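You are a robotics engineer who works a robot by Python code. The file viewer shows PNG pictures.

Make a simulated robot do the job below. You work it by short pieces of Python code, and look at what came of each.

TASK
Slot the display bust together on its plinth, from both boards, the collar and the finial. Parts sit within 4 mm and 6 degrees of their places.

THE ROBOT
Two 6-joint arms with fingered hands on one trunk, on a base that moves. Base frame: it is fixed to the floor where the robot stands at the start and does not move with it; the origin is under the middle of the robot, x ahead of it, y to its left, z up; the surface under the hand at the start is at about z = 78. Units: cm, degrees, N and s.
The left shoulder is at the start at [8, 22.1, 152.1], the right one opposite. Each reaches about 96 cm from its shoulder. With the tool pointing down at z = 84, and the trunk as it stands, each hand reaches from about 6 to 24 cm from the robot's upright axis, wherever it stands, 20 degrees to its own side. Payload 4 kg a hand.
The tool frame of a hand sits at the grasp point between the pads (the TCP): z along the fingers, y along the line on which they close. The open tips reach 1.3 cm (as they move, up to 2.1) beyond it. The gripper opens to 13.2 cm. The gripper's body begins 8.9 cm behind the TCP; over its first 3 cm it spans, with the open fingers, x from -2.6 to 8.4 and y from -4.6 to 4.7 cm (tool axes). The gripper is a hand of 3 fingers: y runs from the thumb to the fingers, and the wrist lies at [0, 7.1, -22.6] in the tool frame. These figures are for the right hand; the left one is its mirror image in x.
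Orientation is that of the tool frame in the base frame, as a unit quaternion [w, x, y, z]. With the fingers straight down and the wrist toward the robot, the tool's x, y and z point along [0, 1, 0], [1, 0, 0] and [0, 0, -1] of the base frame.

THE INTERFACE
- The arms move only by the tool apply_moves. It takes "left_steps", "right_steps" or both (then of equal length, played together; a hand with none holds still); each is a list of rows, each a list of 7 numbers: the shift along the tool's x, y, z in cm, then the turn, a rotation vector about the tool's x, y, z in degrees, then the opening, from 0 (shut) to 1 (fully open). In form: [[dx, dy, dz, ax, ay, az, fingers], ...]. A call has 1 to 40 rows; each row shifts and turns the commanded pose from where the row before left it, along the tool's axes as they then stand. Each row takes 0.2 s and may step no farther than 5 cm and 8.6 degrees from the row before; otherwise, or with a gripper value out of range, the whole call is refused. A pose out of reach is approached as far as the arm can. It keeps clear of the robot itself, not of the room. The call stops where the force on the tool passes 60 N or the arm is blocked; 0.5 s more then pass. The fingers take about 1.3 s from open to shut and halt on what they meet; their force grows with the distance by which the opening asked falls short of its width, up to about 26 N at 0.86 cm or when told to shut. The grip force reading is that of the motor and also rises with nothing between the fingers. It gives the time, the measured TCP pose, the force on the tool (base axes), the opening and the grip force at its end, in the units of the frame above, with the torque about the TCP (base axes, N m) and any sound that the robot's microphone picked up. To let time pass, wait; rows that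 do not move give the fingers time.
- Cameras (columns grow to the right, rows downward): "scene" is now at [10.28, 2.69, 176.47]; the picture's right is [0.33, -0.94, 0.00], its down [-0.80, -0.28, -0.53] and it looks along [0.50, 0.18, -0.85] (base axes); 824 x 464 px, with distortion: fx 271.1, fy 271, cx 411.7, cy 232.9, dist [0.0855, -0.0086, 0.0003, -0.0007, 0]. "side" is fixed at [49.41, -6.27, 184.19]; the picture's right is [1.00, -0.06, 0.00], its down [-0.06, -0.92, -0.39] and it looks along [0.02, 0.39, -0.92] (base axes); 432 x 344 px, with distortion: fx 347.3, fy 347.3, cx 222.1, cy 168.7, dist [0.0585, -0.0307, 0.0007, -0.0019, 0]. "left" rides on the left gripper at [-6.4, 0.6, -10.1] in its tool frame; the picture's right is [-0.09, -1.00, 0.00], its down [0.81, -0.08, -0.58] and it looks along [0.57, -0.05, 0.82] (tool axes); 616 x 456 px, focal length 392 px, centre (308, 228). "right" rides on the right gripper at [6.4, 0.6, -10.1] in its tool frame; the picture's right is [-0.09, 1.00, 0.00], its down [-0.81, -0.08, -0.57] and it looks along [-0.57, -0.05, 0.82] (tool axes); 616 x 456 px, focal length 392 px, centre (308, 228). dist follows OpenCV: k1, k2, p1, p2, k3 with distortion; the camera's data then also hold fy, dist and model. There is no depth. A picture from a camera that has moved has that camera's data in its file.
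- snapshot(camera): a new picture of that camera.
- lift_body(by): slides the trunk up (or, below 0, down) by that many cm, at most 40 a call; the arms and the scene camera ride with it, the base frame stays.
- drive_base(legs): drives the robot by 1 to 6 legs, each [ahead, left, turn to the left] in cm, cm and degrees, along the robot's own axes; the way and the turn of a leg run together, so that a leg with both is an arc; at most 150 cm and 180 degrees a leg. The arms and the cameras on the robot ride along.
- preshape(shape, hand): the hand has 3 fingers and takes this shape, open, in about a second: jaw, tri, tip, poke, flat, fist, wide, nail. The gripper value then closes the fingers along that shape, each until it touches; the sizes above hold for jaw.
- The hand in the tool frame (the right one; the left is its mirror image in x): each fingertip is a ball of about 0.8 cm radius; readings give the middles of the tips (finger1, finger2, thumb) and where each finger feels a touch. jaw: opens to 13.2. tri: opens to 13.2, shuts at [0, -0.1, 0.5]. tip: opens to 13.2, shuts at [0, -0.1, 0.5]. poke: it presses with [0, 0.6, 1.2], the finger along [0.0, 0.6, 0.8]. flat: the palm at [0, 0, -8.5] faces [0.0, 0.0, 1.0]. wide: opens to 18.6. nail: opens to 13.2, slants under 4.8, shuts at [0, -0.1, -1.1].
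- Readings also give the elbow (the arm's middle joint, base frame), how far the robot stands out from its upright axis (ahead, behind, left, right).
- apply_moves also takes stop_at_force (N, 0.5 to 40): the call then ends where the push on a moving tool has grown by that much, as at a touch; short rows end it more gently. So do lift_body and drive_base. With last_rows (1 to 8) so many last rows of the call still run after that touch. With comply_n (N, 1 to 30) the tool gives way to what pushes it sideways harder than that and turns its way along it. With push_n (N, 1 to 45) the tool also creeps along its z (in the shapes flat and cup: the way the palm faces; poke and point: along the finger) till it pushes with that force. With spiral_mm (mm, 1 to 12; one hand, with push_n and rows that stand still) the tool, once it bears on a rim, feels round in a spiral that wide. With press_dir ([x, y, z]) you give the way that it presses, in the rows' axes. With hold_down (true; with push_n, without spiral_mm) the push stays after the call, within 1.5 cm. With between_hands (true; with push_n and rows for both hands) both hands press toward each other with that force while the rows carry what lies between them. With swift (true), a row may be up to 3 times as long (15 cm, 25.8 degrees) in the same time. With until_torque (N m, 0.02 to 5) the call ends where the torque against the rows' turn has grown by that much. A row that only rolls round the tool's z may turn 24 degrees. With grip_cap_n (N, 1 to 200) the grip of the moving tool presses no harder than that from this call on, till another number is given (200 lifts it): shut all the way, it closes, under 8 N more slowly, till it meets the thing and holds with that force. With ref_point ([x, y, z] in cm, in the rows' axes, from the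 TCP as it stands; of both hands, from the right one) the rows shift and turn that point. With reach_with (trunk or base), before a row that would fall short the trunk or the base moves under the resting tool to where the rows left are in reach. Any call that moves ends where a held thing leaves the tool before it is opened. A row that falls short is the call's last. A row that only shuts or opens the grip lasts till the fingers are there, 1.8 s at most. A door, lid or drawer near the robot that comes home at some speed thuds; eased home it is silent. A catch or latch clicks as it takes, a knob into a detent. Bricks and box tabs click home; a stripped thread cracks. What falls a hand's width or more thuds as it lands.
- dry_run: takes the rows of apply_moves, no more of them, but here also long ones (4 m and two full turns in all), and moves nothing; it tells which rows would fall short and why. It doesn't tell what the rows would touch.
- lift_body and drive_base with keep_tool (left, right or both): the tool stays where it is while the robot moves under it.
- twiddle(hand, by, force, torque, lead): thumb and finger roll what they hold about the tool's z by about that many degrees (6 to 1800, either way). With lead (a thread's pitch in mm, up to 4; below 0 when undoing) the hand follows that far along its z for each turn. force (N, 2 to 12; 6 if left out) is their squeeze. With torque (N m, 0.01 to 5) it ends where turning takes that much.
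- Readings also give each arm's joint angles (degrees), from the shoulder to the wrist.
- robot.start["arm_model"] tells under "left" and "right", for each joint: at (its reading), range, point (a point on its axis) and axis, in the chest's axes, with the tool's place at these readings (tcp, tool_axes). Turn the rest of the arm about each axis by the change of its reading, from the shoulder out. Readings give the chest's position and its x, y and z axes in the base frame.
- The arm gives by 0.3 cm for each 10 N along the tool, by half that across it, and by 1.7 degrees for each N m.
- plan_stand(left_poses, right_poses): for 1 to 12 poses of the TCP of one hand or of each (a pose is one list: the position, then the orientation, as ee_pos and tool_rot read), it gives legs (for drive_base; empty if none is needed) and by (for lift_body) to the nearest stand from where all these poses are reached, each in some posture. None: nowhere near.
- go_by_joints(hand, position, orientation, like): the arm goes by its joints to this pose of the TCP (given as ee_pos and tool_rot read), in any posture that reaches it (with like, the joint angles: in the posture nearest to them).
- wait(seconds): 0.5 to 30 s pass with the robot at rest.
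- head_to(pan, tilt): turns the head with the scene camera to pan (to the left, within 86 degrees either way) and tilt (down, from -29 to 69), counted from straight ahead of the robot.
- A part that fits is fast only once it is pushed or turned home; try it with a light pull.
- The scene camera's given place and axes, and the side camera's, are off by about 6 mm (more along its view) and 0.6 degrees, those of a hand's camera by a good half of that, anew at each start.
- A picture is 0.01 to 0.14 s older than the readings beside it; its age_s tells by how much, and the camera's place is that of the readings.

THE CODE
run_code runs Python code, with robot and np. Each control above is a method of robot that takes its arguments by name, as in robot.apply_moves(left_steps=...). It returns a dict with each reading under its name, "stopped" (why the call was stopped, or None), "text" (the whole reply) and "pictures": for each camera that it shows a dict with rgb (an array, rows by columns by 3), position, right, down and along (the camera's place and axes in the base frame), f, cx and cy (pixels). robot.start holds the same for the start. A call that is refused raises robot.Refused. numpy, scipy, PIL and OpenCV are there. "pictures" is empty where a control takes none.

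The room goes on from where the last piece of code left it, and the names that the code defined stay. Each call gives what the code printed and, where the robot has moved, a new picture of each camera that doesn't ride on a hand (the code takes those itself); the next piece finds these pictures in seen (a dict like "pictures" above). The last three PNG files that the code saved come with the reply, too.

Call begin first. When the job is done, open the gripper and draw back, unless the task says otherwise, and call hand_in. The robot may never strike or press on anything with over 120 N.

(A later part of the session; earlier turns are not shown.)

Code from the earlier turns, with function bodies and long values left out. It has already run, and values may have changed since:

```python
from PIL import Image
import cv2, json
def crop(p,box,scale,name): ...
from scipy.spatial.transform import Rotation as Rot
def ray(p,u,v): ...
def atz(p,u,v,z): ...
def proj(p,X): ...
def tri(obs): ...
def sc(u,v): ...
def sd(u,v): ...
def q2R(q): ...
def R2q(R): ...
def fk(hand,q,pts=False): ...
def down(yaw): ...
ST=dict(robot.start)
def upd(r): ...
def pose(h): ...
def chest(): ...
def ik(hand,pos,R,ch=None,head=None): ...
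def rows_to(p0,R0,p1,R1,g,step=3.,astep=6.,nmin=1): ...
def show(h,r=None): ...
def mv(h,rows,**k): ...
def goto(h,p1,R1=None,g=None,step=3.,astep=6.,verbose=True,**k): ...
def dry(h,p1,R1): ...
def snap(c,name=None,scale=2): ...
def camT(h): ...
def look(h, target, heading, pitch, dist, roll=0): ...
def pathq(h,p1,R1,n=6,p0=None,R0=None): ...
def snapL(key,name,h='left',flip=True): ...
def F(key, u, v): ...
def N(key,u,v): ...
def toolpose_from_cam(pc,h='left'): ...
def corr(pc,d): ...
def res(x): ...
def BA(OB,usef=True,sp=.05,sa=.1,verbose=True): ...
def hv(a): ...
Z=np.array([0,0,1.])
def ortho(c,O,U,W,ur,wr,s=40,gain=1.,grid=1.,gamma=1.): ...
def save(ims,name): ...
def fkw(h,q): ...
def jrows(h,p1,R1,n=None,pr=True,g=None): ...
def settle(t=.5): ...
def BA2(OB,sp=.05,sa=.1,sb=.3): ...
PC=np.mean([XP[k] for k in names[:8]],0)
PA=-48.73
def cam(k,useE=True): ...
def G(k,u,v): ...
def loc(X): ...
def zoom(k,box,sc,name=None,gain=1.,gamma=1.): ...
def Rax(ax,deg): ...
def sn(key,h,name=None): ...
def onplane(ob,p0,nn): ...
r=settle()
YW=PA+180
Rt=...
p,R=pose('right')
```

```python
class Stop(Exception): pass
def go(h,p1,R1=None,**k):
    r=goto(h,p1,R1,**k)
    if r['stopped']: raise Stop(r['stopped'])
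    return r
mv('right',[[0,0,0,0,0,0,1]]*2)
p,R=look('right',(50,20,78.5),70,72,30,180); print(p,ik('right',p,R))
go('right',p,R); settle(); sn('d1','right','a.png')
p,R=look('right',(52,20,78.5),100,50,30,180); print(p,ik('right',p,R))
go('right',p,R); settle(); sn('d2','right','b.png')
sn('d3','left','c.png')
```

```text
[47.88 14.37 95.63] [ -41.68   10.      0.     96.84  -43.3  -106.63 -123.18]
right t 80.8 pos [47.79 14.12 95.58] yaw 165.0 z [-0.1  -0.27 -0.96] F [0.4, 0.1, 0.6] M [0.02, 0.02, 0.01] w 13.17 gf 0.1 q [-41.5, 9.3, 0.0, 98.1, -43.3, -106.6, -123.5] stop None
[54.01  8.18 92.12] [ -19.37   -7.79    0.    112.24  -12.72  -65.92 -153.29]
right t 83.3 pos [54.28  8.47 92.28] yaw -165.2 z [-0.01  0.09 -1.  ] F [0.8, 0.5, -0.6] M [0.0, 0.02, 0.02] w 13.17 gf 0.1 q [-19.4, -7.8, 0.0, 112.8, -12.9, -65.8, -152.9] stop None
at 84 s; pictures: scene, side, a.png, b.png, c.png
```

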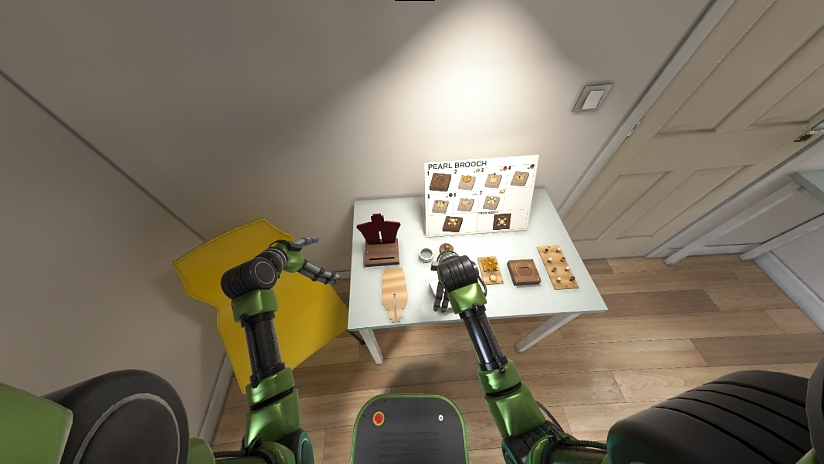

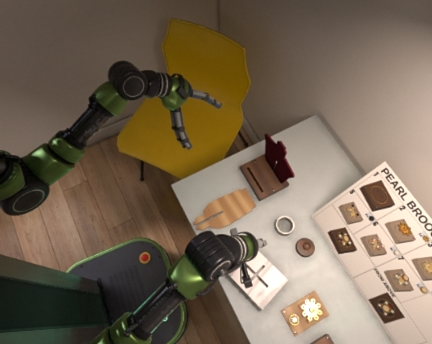

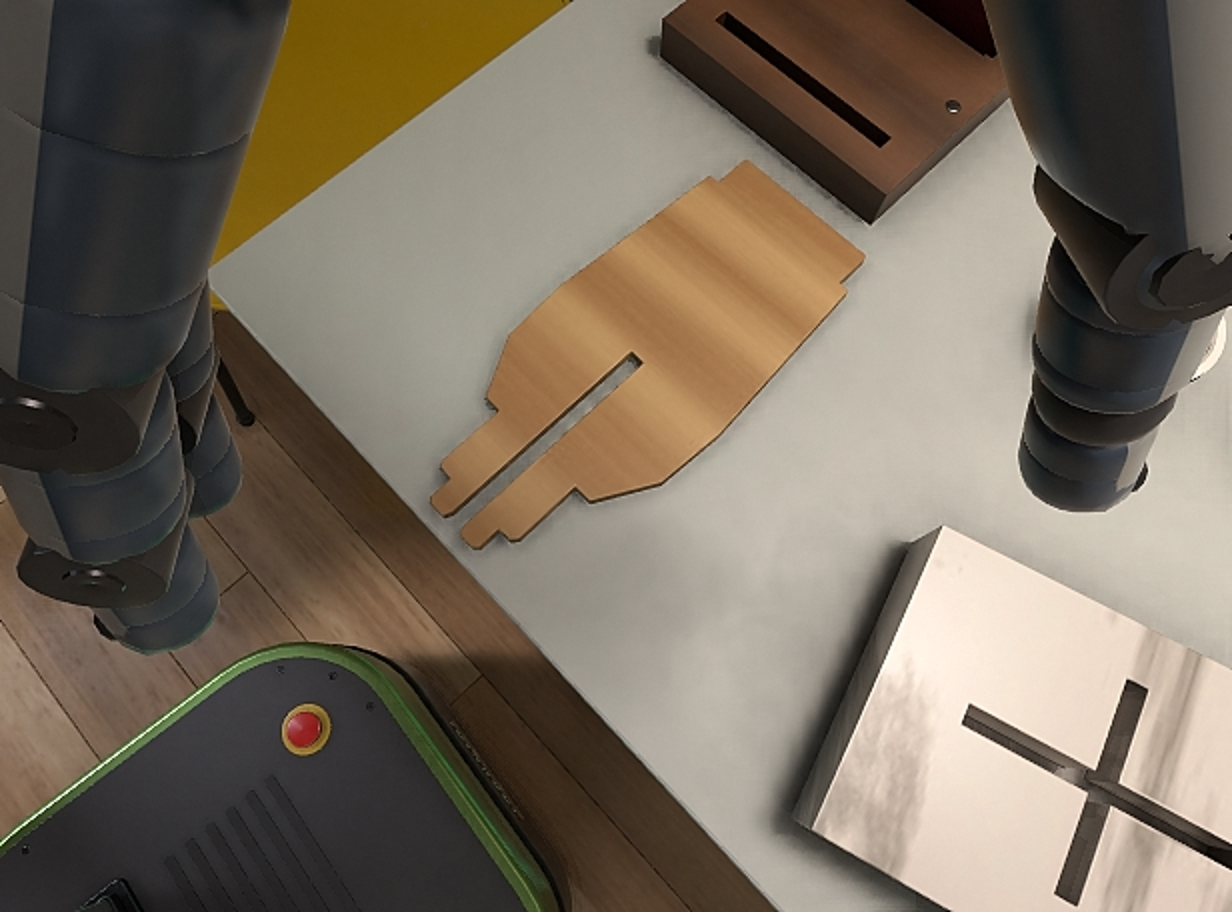

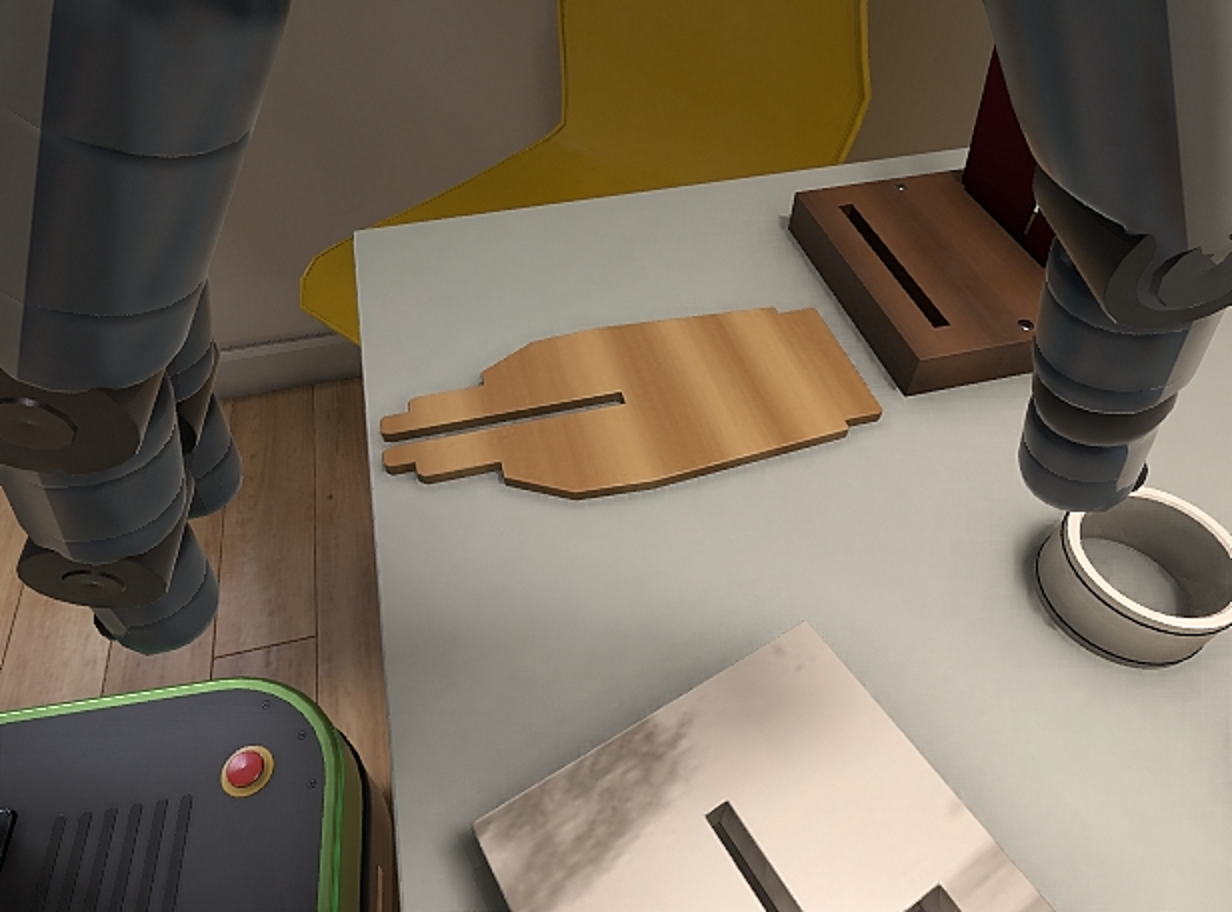

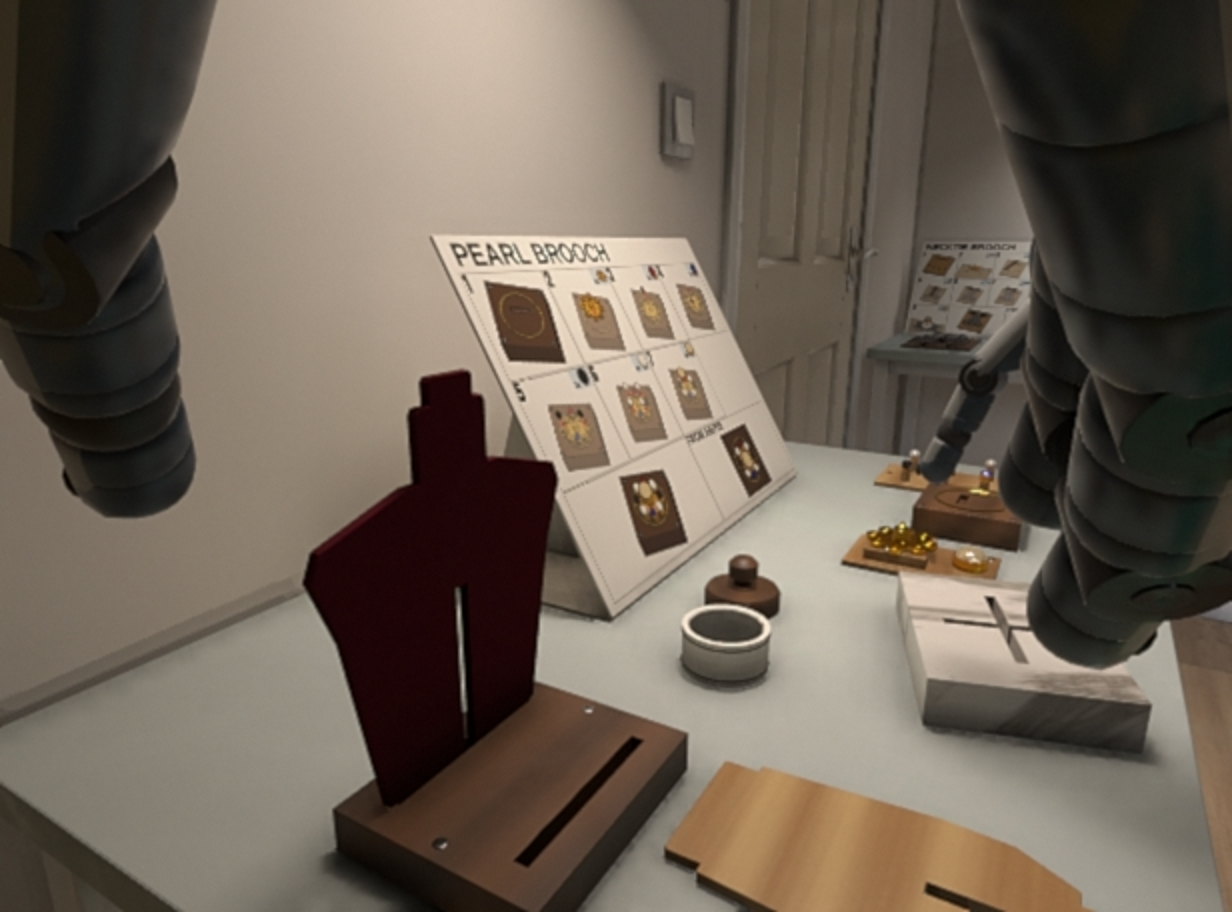

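```python
for nm,a,b in [('slotend',(632,352),(622,392)),('tcorner',(210,272),(354,231)),('tenR',(865,258),(882,412)),('tenL',(748,160),(817,309)),('shR',(576,488),(500,462))]:
    print(nm,*tri([G('d1',*a),G('d2',*b)]))
ZT=78.2
for ob in [('d1',210,272),('d1',500,610),('d1',778,911),('d2',354,231),('d2',375,540),('d2',401,911)]: print(atz(*G(*ob),ZT))
a=atz(*G('d1',(748+865)/2,(160+258)/2),ZT+.56); b=atz(*G('d1',456,524),ZT+.56); print(a,b,np.degrees(np.arctan2(*(a-b)[[1,0]])))
ang=np.degrees(np.arctan2(*(a-b)[[1,0]]))
save([ortho(cam(k),a,hv(ang+90),-hv(ang),(-5.5,5.5),(-1,22),45) for k in('d1','d2')],'a.png')
```

```text
slotend [51.7  23.67 79.16] [0.3, 0.3]
tcorner [36.41 32.99 79.  ] [2.5, 2.0]
tenR [62.26 24.4  79.16] [0.3, 0.3]
tenL [59.62 30.57 79.13] [0.1, 0.1]
shR [47.76 19.09 79.23] [0.6, 0.6]
[36.27 33.75 78.2 ]
[43.67 15.94 78.2 ]
[49.41  3.39 78.2 ]
[35.63 33.91 78.2 ]
[43.87 15.46 78.2 ]
[48.92  4.21 78.2 ]
[61.19 27.64 78.76] [43.12 19.46 78.76] 24.371825132231276
at 84 s; pictures: a.png
```

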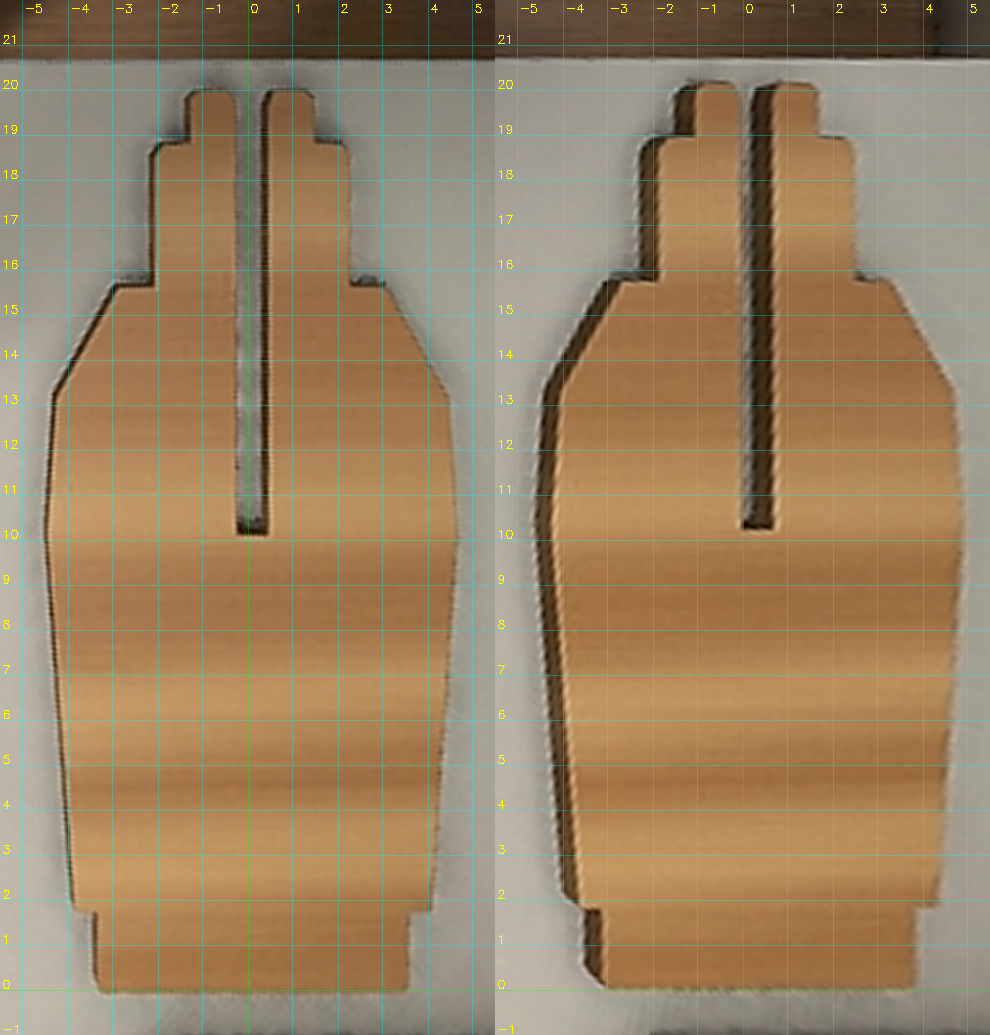

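```python
nb=hv(24.37); ub=hv(24.37+90)
a=atz(*G('d1',(748+865)/2,(160+258)/2),79.05); print(a)
T0=a-nb*8.8; T0[2]=78.8
def raisepose(phi,ysign=-1,psi=0,uo=-2.2,L=13.2):
    f=np.radians(phi); z=nb*np.cos(f)-Z*np.sin(f); y=ysign*(Z*np.cos(f)+nb*np.sin(f))
    R=np.stack([np.cross(y,z),y,z],1)@Rot.from_euler('y',psi,degrees=True).as_matrix()
    return T0-z*L+ub*uo,R
for h in('right','left'):
  for back,side,cz in [(20,0,120),(20,0,130),(30,0,120),(30,0,110),(25,15 if h=='right' else -15,120)]:
    ch=np.array([7.44,2.14,0])-hv(19.6)*back+hv(109.6)*side+Z*cz
    print(h,back,side,cz)
    for phi in (0,30,60,90):
        p,R=raisepose(phi); q=ik(h,p,R,ch,19.6)
        if q is None: print('   None');continue
        pts=fk(h,q,True)[2]; print('   ',phi,q.round(0),'elbow',pts[3].round(0),'wrist',pts[5].round(0))
```

```text
[61.04 27.48 79.05]
right 20 0 120
    0 [ -39.   -2.    0.   80. -150.  -61.  -40.] elbow [  9. -21. -38.] wrist [ 35.  -0. -48.]
    30 [ -38.   -2.    0.  112.  -78.  -34. -111.] elbow [ 10. -21. -38.] wrist [ 36.   0. -29.]
    60 [ -31.   21.    0.  110.  -27.  -66. -159.] elbow [ 22. -13. -34.] wrist [ 46.   1. -14.]
    90 [ -24.   49.    0.   76.  -12.  -86. -164.] elbow [ 36. -10. -22.] wrist [63.  2. -5.]
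right 20 0 130
    0 [ -39.    7.    0.   51. -154.  -79.  -29.] elbow [ 14. -17. -37.] wrist [ 35.  -0. -58.]
    30 [ -38.   -3.    0.   96. -103.  -34.  -81.] elbow [  9. -21. -38.] wrist [ 36.   0. -39.]
    60 [ -31.   14.    0.  102.  -31.  -53. -150.] elbow [ 19. -16. -35.] wrist [ 46.   1. -24.]
    90 [ -24.   42.    0.   71.  -13.  -75. -162.] elbow [ 33. -11. -25.] wrist [ 63.   2. -15.]
right 30 0 120
    0 [ -31.   11.    0.   64. -157.  -60.  -30.] elbow [ 17. -17. -36.] wrist [ 45.  -0. -48.]
    30 [ -30.   11.    0.   97.  -76.  -26. -110.] elbow [ 17. -17. -36.] wrist [ 46.   0. -29.]
    60 [ -25.   33.    0.   91.  -23.  -57. -159.] elbow [ 29. -12. -29.] wrist [ 56.   1. -14.]
    90 [ -21.   68.    0.   36.  -11.  -66. -163.] elbow [ 41. -10. -10.] wrist [73.  2. -5.]
right 30 0 110
    0 [ -31.    8.    0.   85. -151.  -43.  -40.] elbow [ 15. -18. -37.] wrist [ 45.  -0. -38.]
    30 [ -30.   16.    0.  108.  -51.  -33. -139.] elbow [ 20. -15. -35.] wrist [ 46.   0. -19.]
    60 [ -25.   41.    0.   94.  -21.  -68. -165.] elbow [ 33. -10. -26.] wrist [56.  1. -4.]
    90 [ -21.   76.    0.   37.  -11.  -74. -165.] elbow [43. -9. -5.] wrist [73.  2.  5.]
right 25 15 120
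    0 [ -13.   -6.    0.   84. -172.  -52.  -10.] elbow [  8. -22. -38.] wrist [ 40. -15. -48.]
    30 [ -12.   -5.    0.  115.  -37.  -13. -145.] elbow [  8. -22. -38.] wrist [ 41. -15. -29.]
    60 [ -11.   20.    0.  111.   -6.  -62. -175.] elbow [ 24. -19. -34.] wrist [ 51. -14. -14.]
    90 [  -9.   50.    0.   74.   -3.  -84. -176.] elbow [ 38. -17. -21.] wrist [ 68. -13.  -5.]
left 20 0 120
    0 [ -39.   -3.    0.   81. -144.  -66.  -48.] elbow [  9.  21. -38.] wrist [ 35.  -0. -48.]
    30 [ -38.   -2.    0.  112.  -83.  -42. -109.] elbow [ 10.  20. -38.] wrist [ 36.   0. -29.]
    60 [ -28.   20.    0.  112.  -33.  -69. -154.] elbow [ 22.  14. -34.] wrist [ 46.   1. -14.]
    90 [ -19.   46.    0.   81.  -15.  -90. -161.] elbow [ 36.  12. -23.] wrist [63.  2. -5.]
left 20 0 130
    0 [ -39.    6.    0.   51. -148.  -83.  -36.] elbow [ 14.  17. -37.] wrist [ 35.  -0. -58.]
    30 [ -38.   -4.    0.   97. -101.  -43.  -84.] elbow [  9.  21. -38.] wrist [ 36.   0. -39.]
    60 [ -28.   12.    0.  104.  -38.  -57. -144.] elbow [ 18.  16. -36.] wrist [ 46.   1. -24.]
    90 [ -19.   39.    0.   76.  -15.  -78. -158.] elbow [ 33.  13. -27.] wrist [ 63.   2. -15.]
left 30 0 120
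    0 [ -31.   11.    0.   64. -150.  -64.  -39.] elbow [ 17.  16. -36.] wrist [ 45.  -0. -48.]
    30 [ -30.   10.    0.   97.  -82.  -34. -107.] elbow [ 17.  17. -36.] wrist [ 46.   0. -29.]
    60 [ -23.   31.    0.   93.  -30.  -61. -154.] elbow [ 29.  13. -30.] wrist [ 56.   1. -14.]
    90 [ -16.   63.    0.   47.  -14.  -72. -159.] elbow [ 41.  12. -14.] wrist [73.  2. -5.]
left 30 0 110
    0 [ -31.    8.    0.   86. -144.  -48.  -50.] elbow [ 15.  17. -37.] wrist [ 45.  -0. -38.]
    30 [ -30.   15.    0.  108.  -61.  -39. -132.] elbow [ 19.  15. -35.] wrist [ 46.   0. -19.]
    60 [ -23.   40.    0.   97.  -28.  -72. -160.] elbow [ 32.  11. -26.] wrist [56.  1. -4.]
    90 [ -16.   71.    0.   47.  -14.  -81. -161.] elbow [43. 11. -8.] wrist [73.  2.  5.]
left 25 -15 120
    0 [ -12.   -6.    0.   84. -164.  -54.  -21.] elbow [  8.  22. -38.] wrist [ 40.  15. -48.]
    30 [ -12.   -5.    0.  115.  -60.  -19. -125.] elbow [  8.  22. -38.] wrist [ 41.  15. -29.]
    60 [  -8.   20.    0.  112.  -13.  -63. -170.] elbow [ 24.  20. -34.] wrist [ 51.  16. -14.]
    90 [  -4.   49.    0.   76.   -6.  -85. -173.] elbow [ 38.  20. -22.] wrist [68. 17. -5.]
at 84 s; pictures: none, as the robot has not moved
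```

```python
pt=a-nb*5.5
print(ik('right',[pt[0],pt[1],80.3],down(204.4)),ik('right',[*(pt-nb*9)[:2],80.3],down(204.4)))
go('right',[pt[0],pt[1],90],down(204.4),g=.35)
go('right',[pt[0],pt[1],82],down(204.4),step=1.5,stop_at_force=4); settle(); show('right')
r=mv('right',[[0,0,.2,0,0,0,.35]]*15,stop_at_force=2.5); show('right'); r=settle(); show('right')
def info(r,h): print([l for l in r['text'].split('\n') if l.startswith(h) and any(s in l for s in('mean','touch','tips'))],[l for l in r['text'].split('\n') if 'sound' in l or 'heard' in l])
info(r,'right')
sn('d4','right','a.png')
```

```text
[ -35.02   16.73    0.     63.33  -26.06  -47.37 -137.62] [ -41.54    3.86    0.     80.26  -28.36  -53.94 -132.59]
right t 85.5 pos [55.96 25.28 89.78] yaw -155.1 z [-0.01 -0.01 -1.  ] F [0.4, 0.4, 0.4] M [-0.02, 0.02, 0.01] w 4.42 gf 0.1 q [-34.9, 14.0, 0.0, 83.6, -20.9, -63.5, -146.6] stop None
right t 89.1 pos [56.   25.09 82.34] yaw -155.7 z [-0.  0. -1.] F [0.1, -0.1, 0.2] M [-0.01, 0.0, -0.01] w 4.55 gf 0.1 q [-34.7, 14.6, 0.0, 70.2, -24.2, -51.2, -140.2] stop None
right t 89.6 pos [56.01 25.04 82.31] yaw -155.7 z [-0.  0. -1.] F [0.0, 0.2, -0.2] M [0.02, 0.02, 0.04] w 4.55 gf 0.2 q [-34.7, 14.6, 0.0, 70.2, -24.2, -51.1, -140.2] stop None
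right t 92.7 pos [56.14 25.23 80.05] yaw -155.7 z [-0.  0. -1.] F [1.2, 0.8, 0.8] M [-0.02, 0.02, 0.02] w 4.63 gf 0.1 q [-34.7, 15.7, 0.0, 64.8, -25.7, -47.3, -137.9] stop stopped in row 13 (right hand): the force on the tool changed by as much as was asked; the commanded pose now lies on the row's line, as far along as the tool got
right t 93.2 pos [56.1  25.22 80.06] yaw -155.7 z [-0.  0. -1.] F [-0.3, -0.4, 0.5] M [0.0, 0.02, 0.01] w 4.62 gf 0.1 q [-34.7, 15.7, 0.0, 64.8, -25.8, -47.2, -137.8] stop None
['right_mean force: [0.48, 0.08, 0.3]', 'right_fingertips: [[1.16, 3.19, 0.53], [-1.25, 3.08, 0.63], [0.04, -3.29, 0.4]]', 'right_touch: [[1.55, 3.1, 1.45], -, -]'] []
at 93 s; pictures: scene, side, a.png
```

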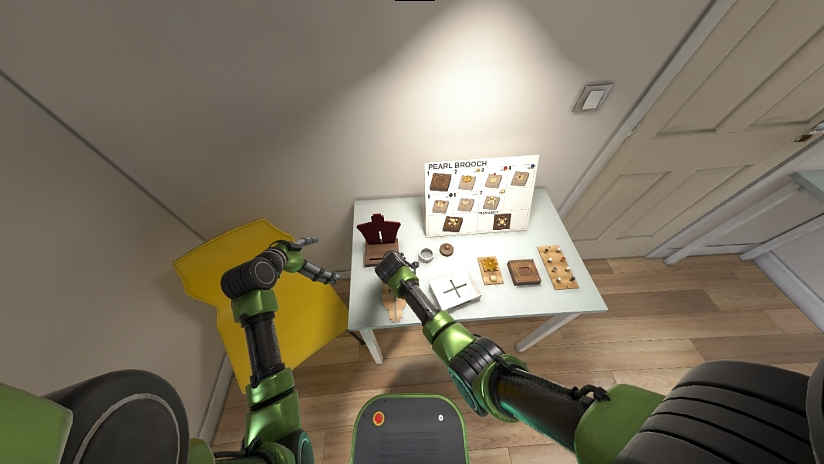

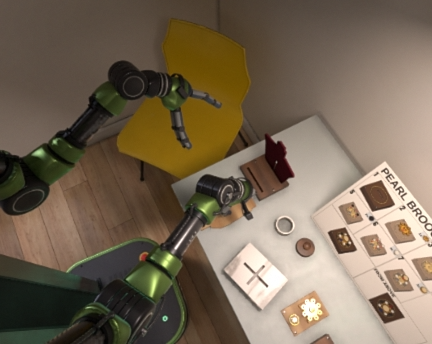

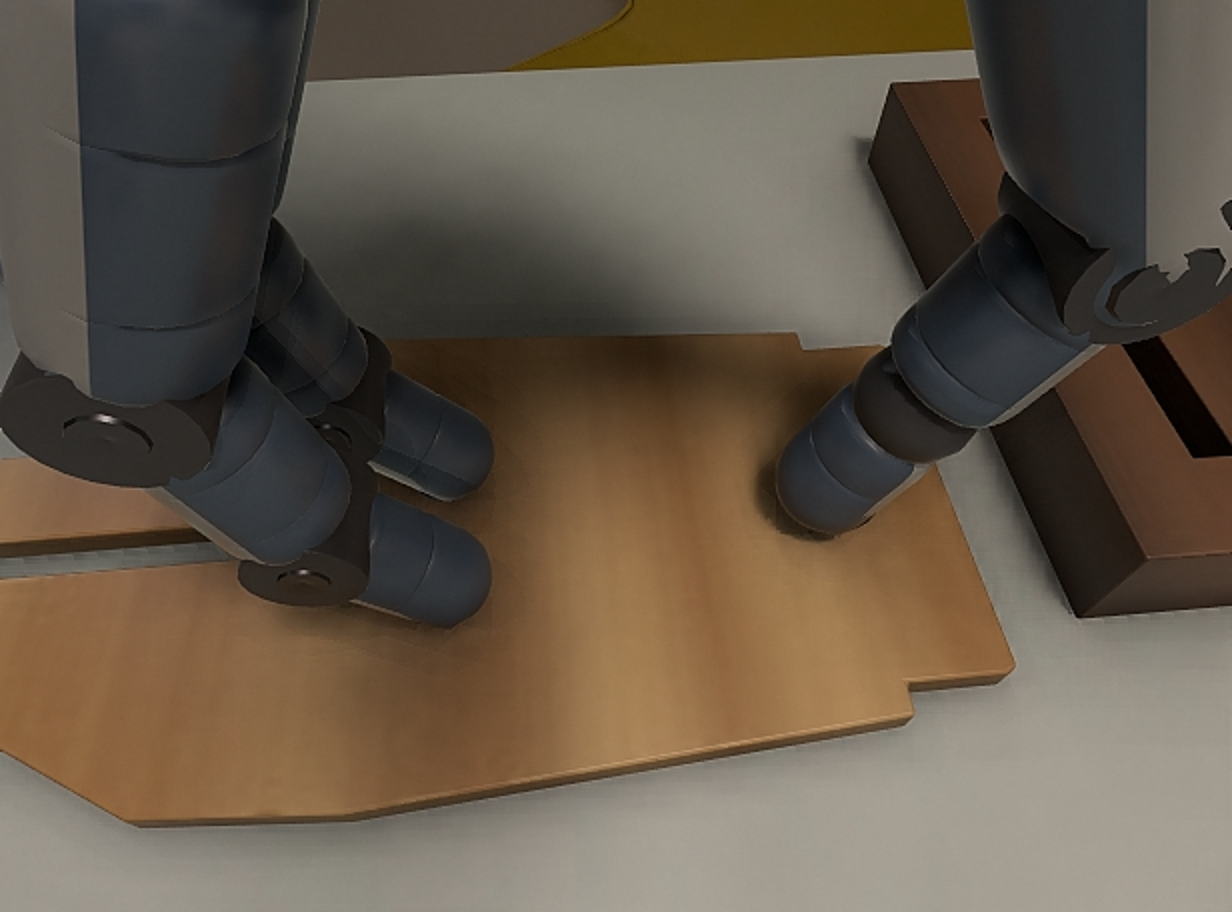

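```python
r=mv('right',[[0,0,0,0,0,0,.35]]*4+[[0,.4,0,0,0,0,.35]]*10,push_n=4); show('right'); info(r,'right')
sn('d5','right','a.png')
```

```text
right t 96.6 pos [52.34 23.6  80.06] yaw -155.7 z [-0.  0. -1.] F [0.3, -0.1, 5.6] M [-0.09, 0.12, 0.07] w 4.63 gf 0.0 q [-37.3, 9.8, 0.0, 72.6, -26.6, -50.2, -136.0] stop None
['right_fingertips: [[1.2, 3.21, 0.5], [-1.25, 3.08, 0.63], [0.08, -3.1, 0.4]]', 'right_touch: [[1.2, 3.18, 1.35], -, [0.48, -3.46, 1.38]]'] []
at 97 s; pictures: scene, side, a.png
```

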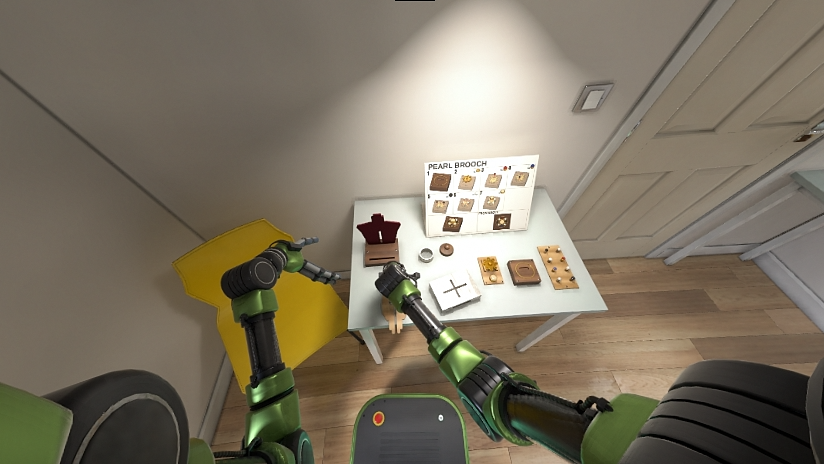

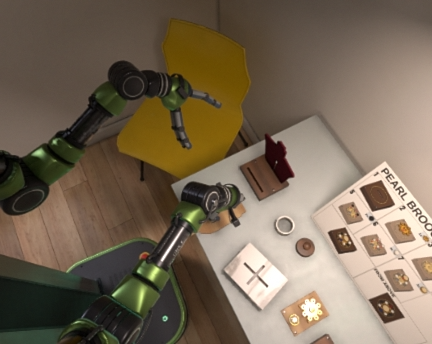

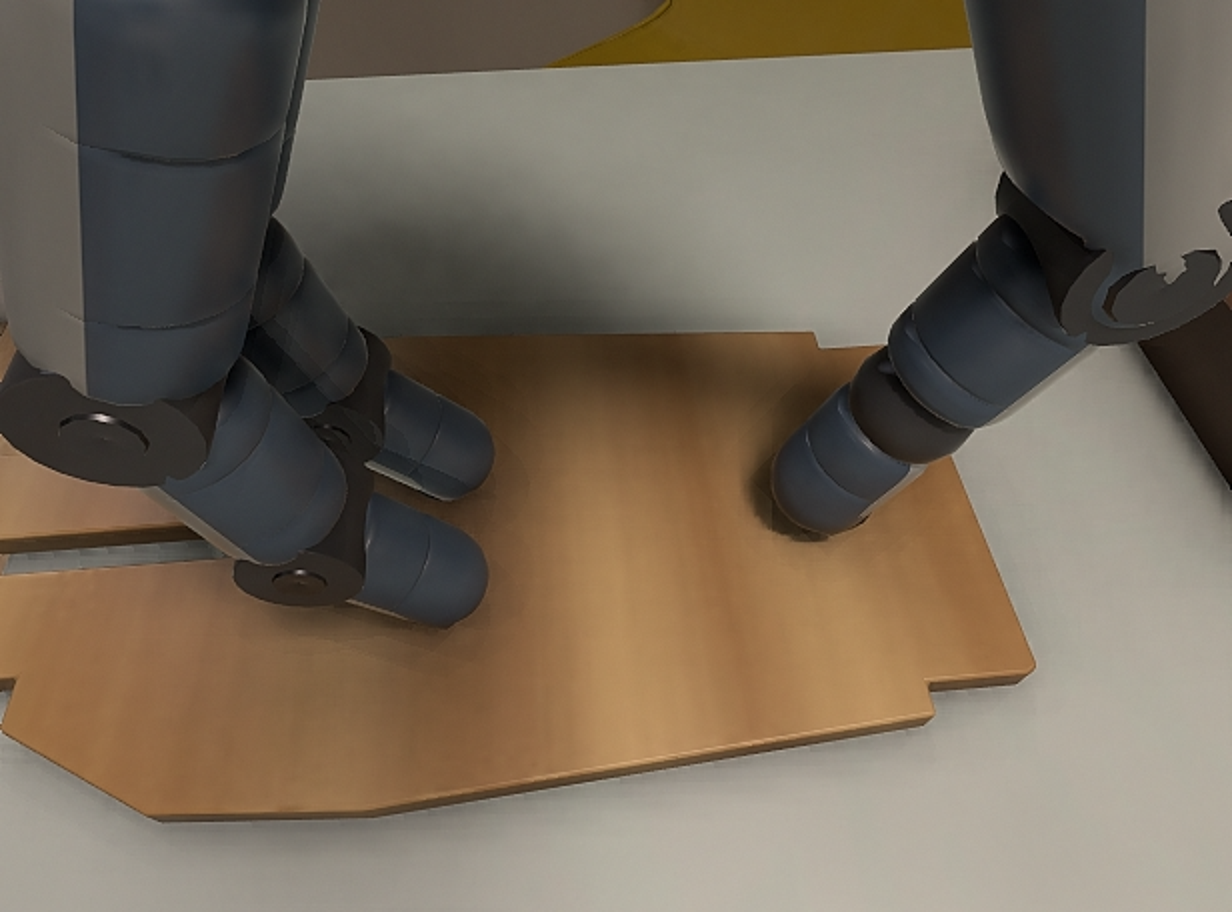

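```python
r=mv('right',[[0,0,0,0,0,0,.35]]*2+[[0,.4,0,0,0,0,.35]]*13,push_n=4); show('right'); info(r,'right')
mv('right',[[0,0,-.3,0,0,0,.35]]*4+[[0,0,-1.5,0,0,0,.35]]*5); show('right')
p,R=look('right',(44,20,78.5),80,70,28,180); print(p,ik('right',p,R))
go('right',p,R,g=1); settle(); sn('d6','right','a.png')
```

```text
right t 100.8 pos [47.63 21.35 80.01] yaw -155.7 z [-0.  0. -1.] F [0.3, 0.4, 4.4] M [-0.09, 0.11, 0.02] w 4.83 gf 0.1 q [-41.4, 2.8, 0.0, 81.3, -28.4, -53.5, -132.3] stop None
['right_fingertips: [[1.2, 3.21, 0.5], [-1.24, 3.21, 0.52], [-0.03, -3.26, 0.39]]', 'right_touch: [[1.2, 3.21, 1.35], -, -]'] []
right t 103.1 pos [47.54 21.19 88.65] yaw -155.7 z [-0.  0. -1.] F [0.4, -0.6, -0.1] M [0.02, -0.01, 0.02] w 4.74 gf 0.2 q [-41.3, 1.3, 0.0, 97.3, -24.6, -66.6, -139.8] stop None
[42.9  14.17 93.53] [ -48.3     2.92    0.    102.5   -41.98 -102.01 -123.18]
right t 104.9 pos [42.91 14.32 93.7 ] yaw 174.9 z [-0.04 -0.25 -0.97] F [0.2, 0.2, 0.3] M [0.02, -0.03, 0.0] w 13.09 gf 0.1 q [-48.8, 2.5, 0.0, 103.4, -42.4, -102.4, -122.7] stop None
at 105 s; pictures: scene, side, a.png
```

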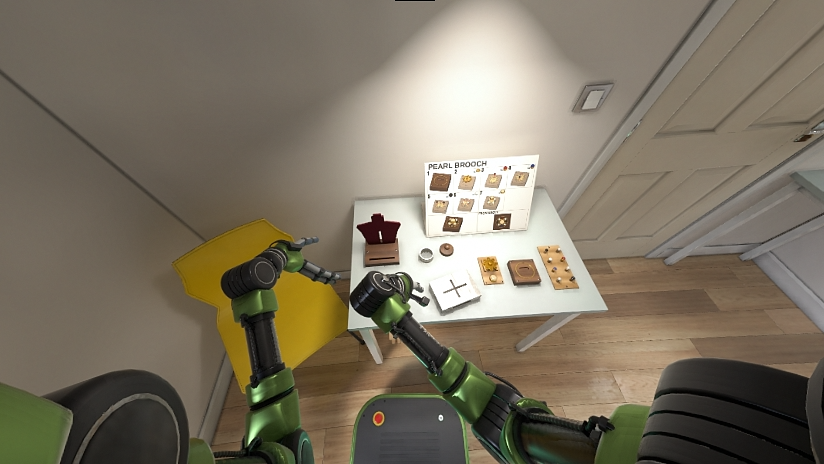

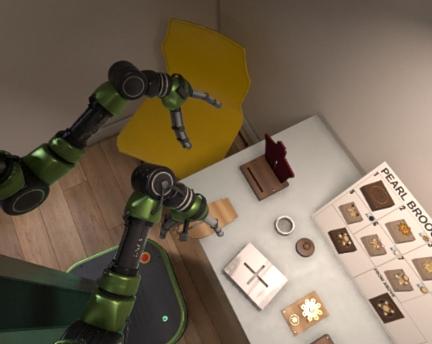

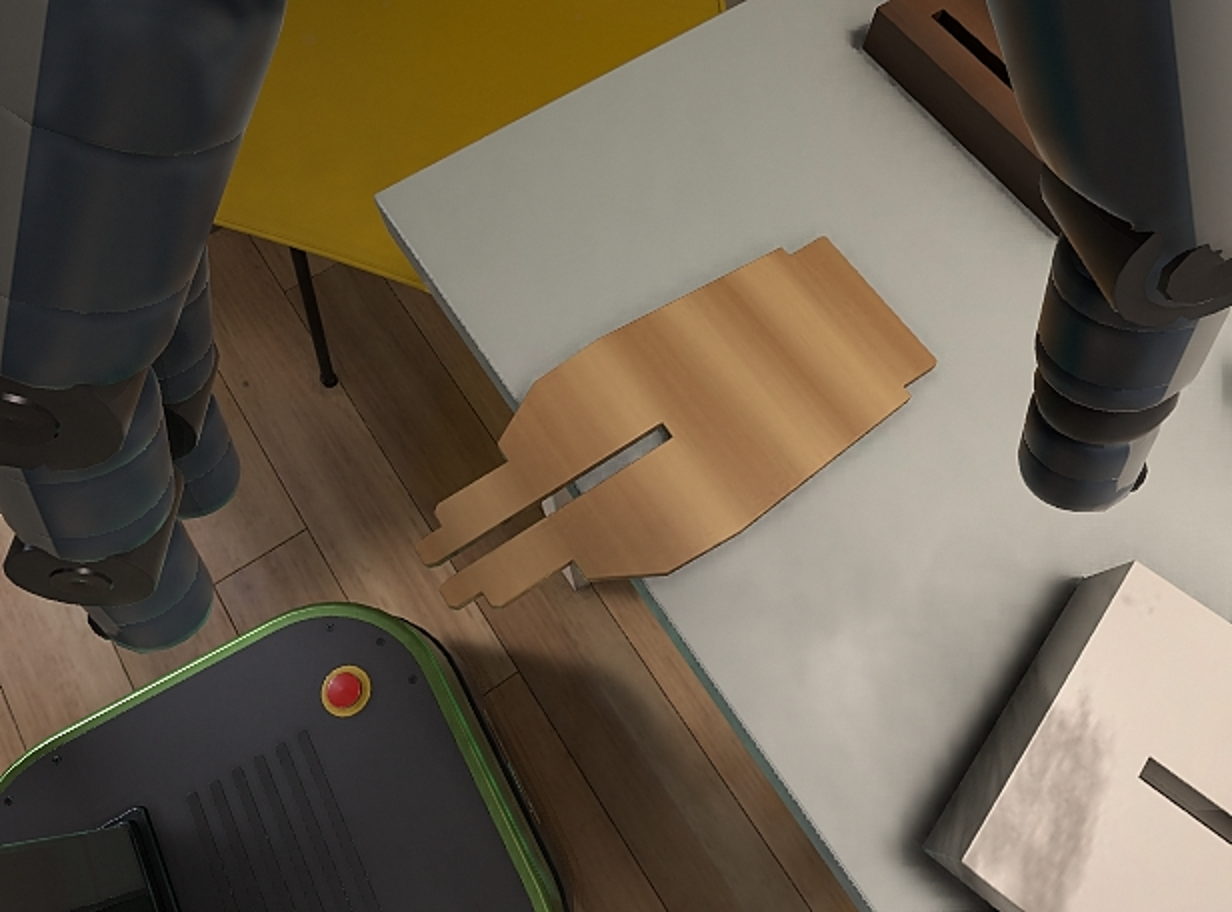

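```python
ZB=78.85
a=atz(*G('d6',(824+937)/2,(234+364)/2),ZB); b=atz(*G('d6',437,586),ZB); ang=np.degrees(np.arctan2(*(a-b)[[1,0]])); print(a,b,ang,np.linalg.norm(a-b))
for ob in [(375,196),(520,400),(645,578),(870,905)]:
    X=atz(*G('d6',*ob),78.2); print(X,(a-X)@hv(ang))
save([ortho(cam(k),a,hv(ang+90),-hv(ang),(-7.5,7.5),(-1,22),40) for k in('d6',)],'a.png')
```

```text
[54.78 24.72 78.85] [36.68 16.53 78.85] 24.341050303346965 19.866753792434157
[35.61 33.54 78.2 ] 13.839086388694023
[40.35 23.2  78.2 ] 13.778295220959254
[43.75 15.69 78.2 ] 13.778005186971914
[48.64  4.6  78.2 ] 13.894599268972947
at 105 s; pictures: a.png
```

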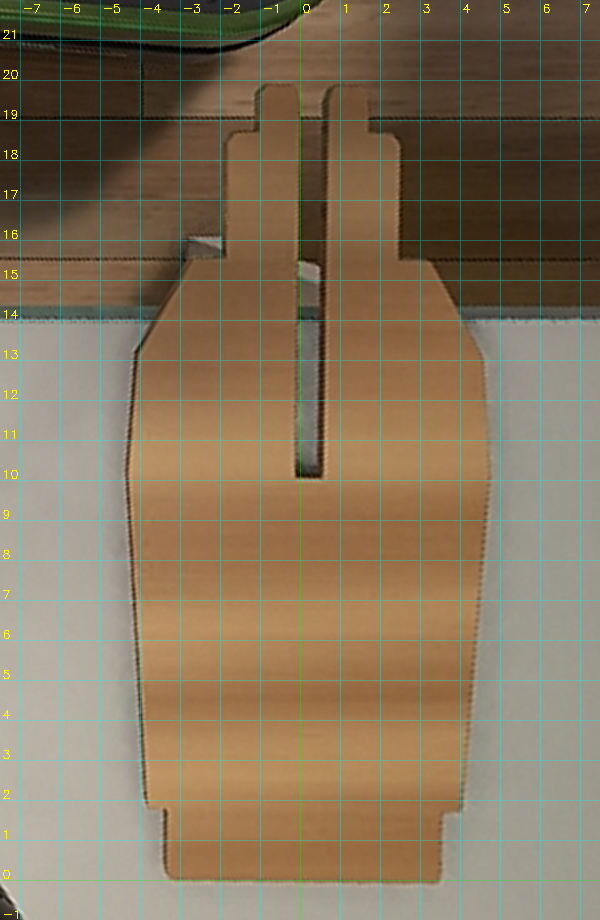

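```python
pt=a-nb*5.0+ub*0.1
go('right',[pt[0],pt[1],88],down(204.4),g=.35)
go('right',[pt[0],pt[1],81],down(204.4),step=1.5,stop_at_force=4)
r=mv('right',[[0,0,0,0,0,0,.35]]*8,push_n=5); show('right'); info(r,'right')
sn('d7','right')
r=mv('right',[[0,0,0,0,0,0,.35]]*2+[[0,.25,0,0,0,0,.35]]*10+[[0,0,0,0,0,0,.35]]*2,push_n=5); show('right'); info(r,'right')
mv('right',[[0,0,-.3,0,0,0,.35]]*4+[[0,0,-1.5,0,0,0,.35]]*5); show('right')
p,R=look('right',(44,20,78.5),80,70,28,180)
go('right',p,R,g=1); settle(); sn('d8','right','a.png')
```

```text
right t 107.2 pos [50.19 22.65 87.59] yaw -155.5 z [-0.  0. -1.] F [0.2, 0.1, -0.6] M [0.0, -0.01, -0.01] w 4.15 gf 0.1 q [-39.2, 5.4, 0.0, 91.0, -23.9, -63.7, -141.1] stop None
right t 110.3 pos [50.32 22.97 81.15] yaw -155.7 z [-0.  0. -1.] F [-0.5, -0.1, 0.2] M [-0.02, 0.0, 0.01] w 4.64 gf 0.2 q [-39.2, 6.8, 0.0, 78.4, -26.9, -53.5, -135.4] stop None
right t 112.1 pos [50.39 22.94 80.07] yaw -155.5 z [-0.  0. -1.] F [0.4, -0.9, 6.9] M [-0.08, 0.11, 0.01] w 4.68 gf 0.2 q [-39.2, 7.4, 0.0, 75.6, -27.5, -51.6, -134.3] stop None
['right_mean force: [0.21, 0.11, 1.35]', 'right_fingertips: [[1.19, 3.24, 0.51], [-1.16, 3.06, 0.52], [0.07, -3.17, 0.33]]', 'right_touch: [[1.21, 3.1, 1.5], [-1.15, 3.16, 1.38], [0.07, -3.49, 1.43]]'] []
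right t 115.1 pos [48.13 21.96 80.17] yaw -155.5 z [-0.  0. -1.] F [0.7, 0.3, 5.1] M [-0.08, 0.09, -0.01] w 4.66 gf 0.1 q [-41.2, 4.1, 0.0, 79.8, -28.3, -53.4, -132.6] stop None
['right_mean force: [1.31, 0.42, 5.61]', 'right_fingertips: [[1.19, 3.24, 0.51], [-1.16, 3.06, 0.52], [0.07, -3.17, 0.33]]', 'right_touch: [[1.22, 3.06, 1.46], [-1.13, 3.09, 1.47], -]'] []
right t 117.4 pos [48.07 21.76 88.38] yaw -155.7 z [-0.  0. -1.] F [0.2, 0.2, -0.1] M [0.0, 0.01, 0.02] w 4.67 gf 0.0 q [-41.1, 2.6, 0.0, 95.6, -24.6, -66.0, -139.9] stop None
right t 119.1 pos [42.88 14.2  93.71] yaw 175.3 z [-0.04 -0.26 -0.96] F [-0.3, 0.5, 0.3] M [-0.01, -0.01, -0.02] w 13.16 gf 0.0 q [-48.7, 2.5, 0.0, 103.4, -42.5, -102.4, -123.3] stop None
at 120 s; pictures: scene, side, a.png
```

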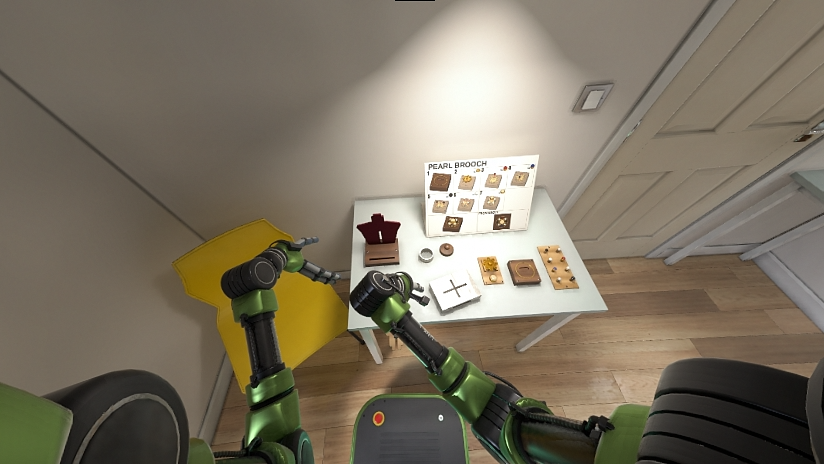

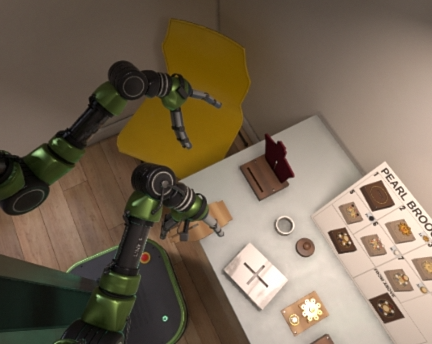

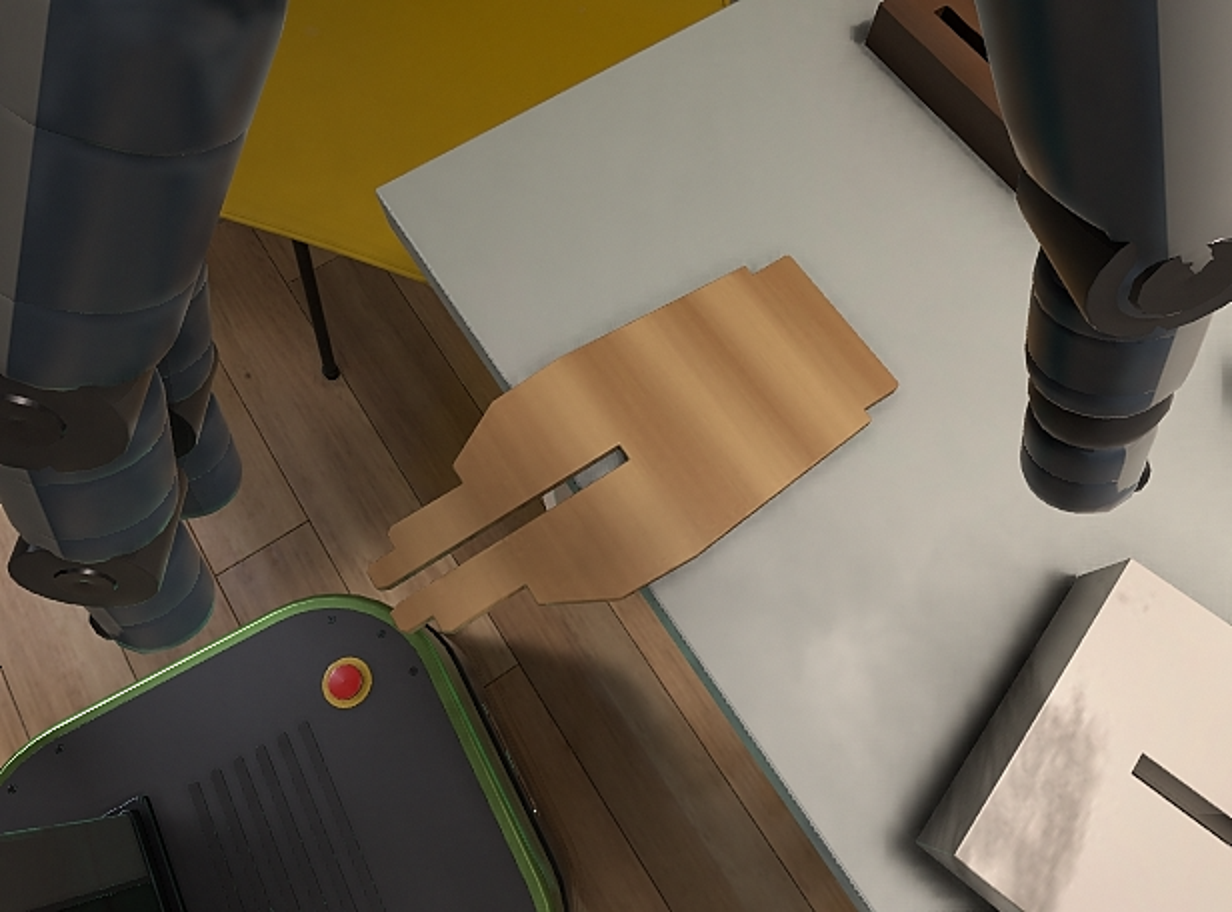

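```python
a=atz(*G('d8',(789+900)/2,(254+386)/2),ZB); b=atz(*G('d8',389,607),ZB); ang=np.degrees(np.arctan2(*(a-b)[[1,0]])); print(a,b,ang,np.linalg.norm(a-b))
for ob in [(377,191),(510,388),(652,585),(872,905)]:
    X=atz(*G('d8',*ob),78.2); print(X,(a-X)@hv(ang))
go('right',[48,5,104],down(170))
ims=[]
for pan in (86,-86):
    upd(robot.head_to(pan=pan,tilt=45)); s_=snap('scene'); im=s_['rgb'].copy()
    for X in [(-29,29),(-29,-29),(-55,29),(-55,-29),(-40,29),(-40,-29)]:
        Xw=np.array([7.2,1.9,0])+hv(19.6)*X[0]+hv(109.6)*X[1]
        uv=proj(s_,Xw)[0]; cv2.circle(im,(int(uv[0]),int(uv[1])),4,(255,0,0),-1)
    ims.append(im)
Image.fromarray(np.vstack(ims)).save('a.png')
upd(robot.head_to(pan=0,tilt=50));
```

```text
[53.39 23.95 78.85] [35.29 15.88 78.85] 24.036794829007988 19.824066072656034
[35.89 33.48 78.2 ] 12.101890117809463
[40.28 23.55 78.2 ] 12.14160585611261
[44.24 15.23 78.2 ] 11.912598366586549
[49.1   4.39 78.2 ] 11.885800600562765
right t 121.2 pos [ 47.92   4.97 104.16] yaw 169.9 z [-0.    0.01 -1.  ] F [-0.1, -0.1, -0.2] M [0.03, -0.02, -0.04] w 13.16 gf 0.1 q [-29.9, -6.9, 0.0, 133.5, -34.2, -101.2, -134.7] stop None
at 128 s; pictures: scene, side, a.png
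```

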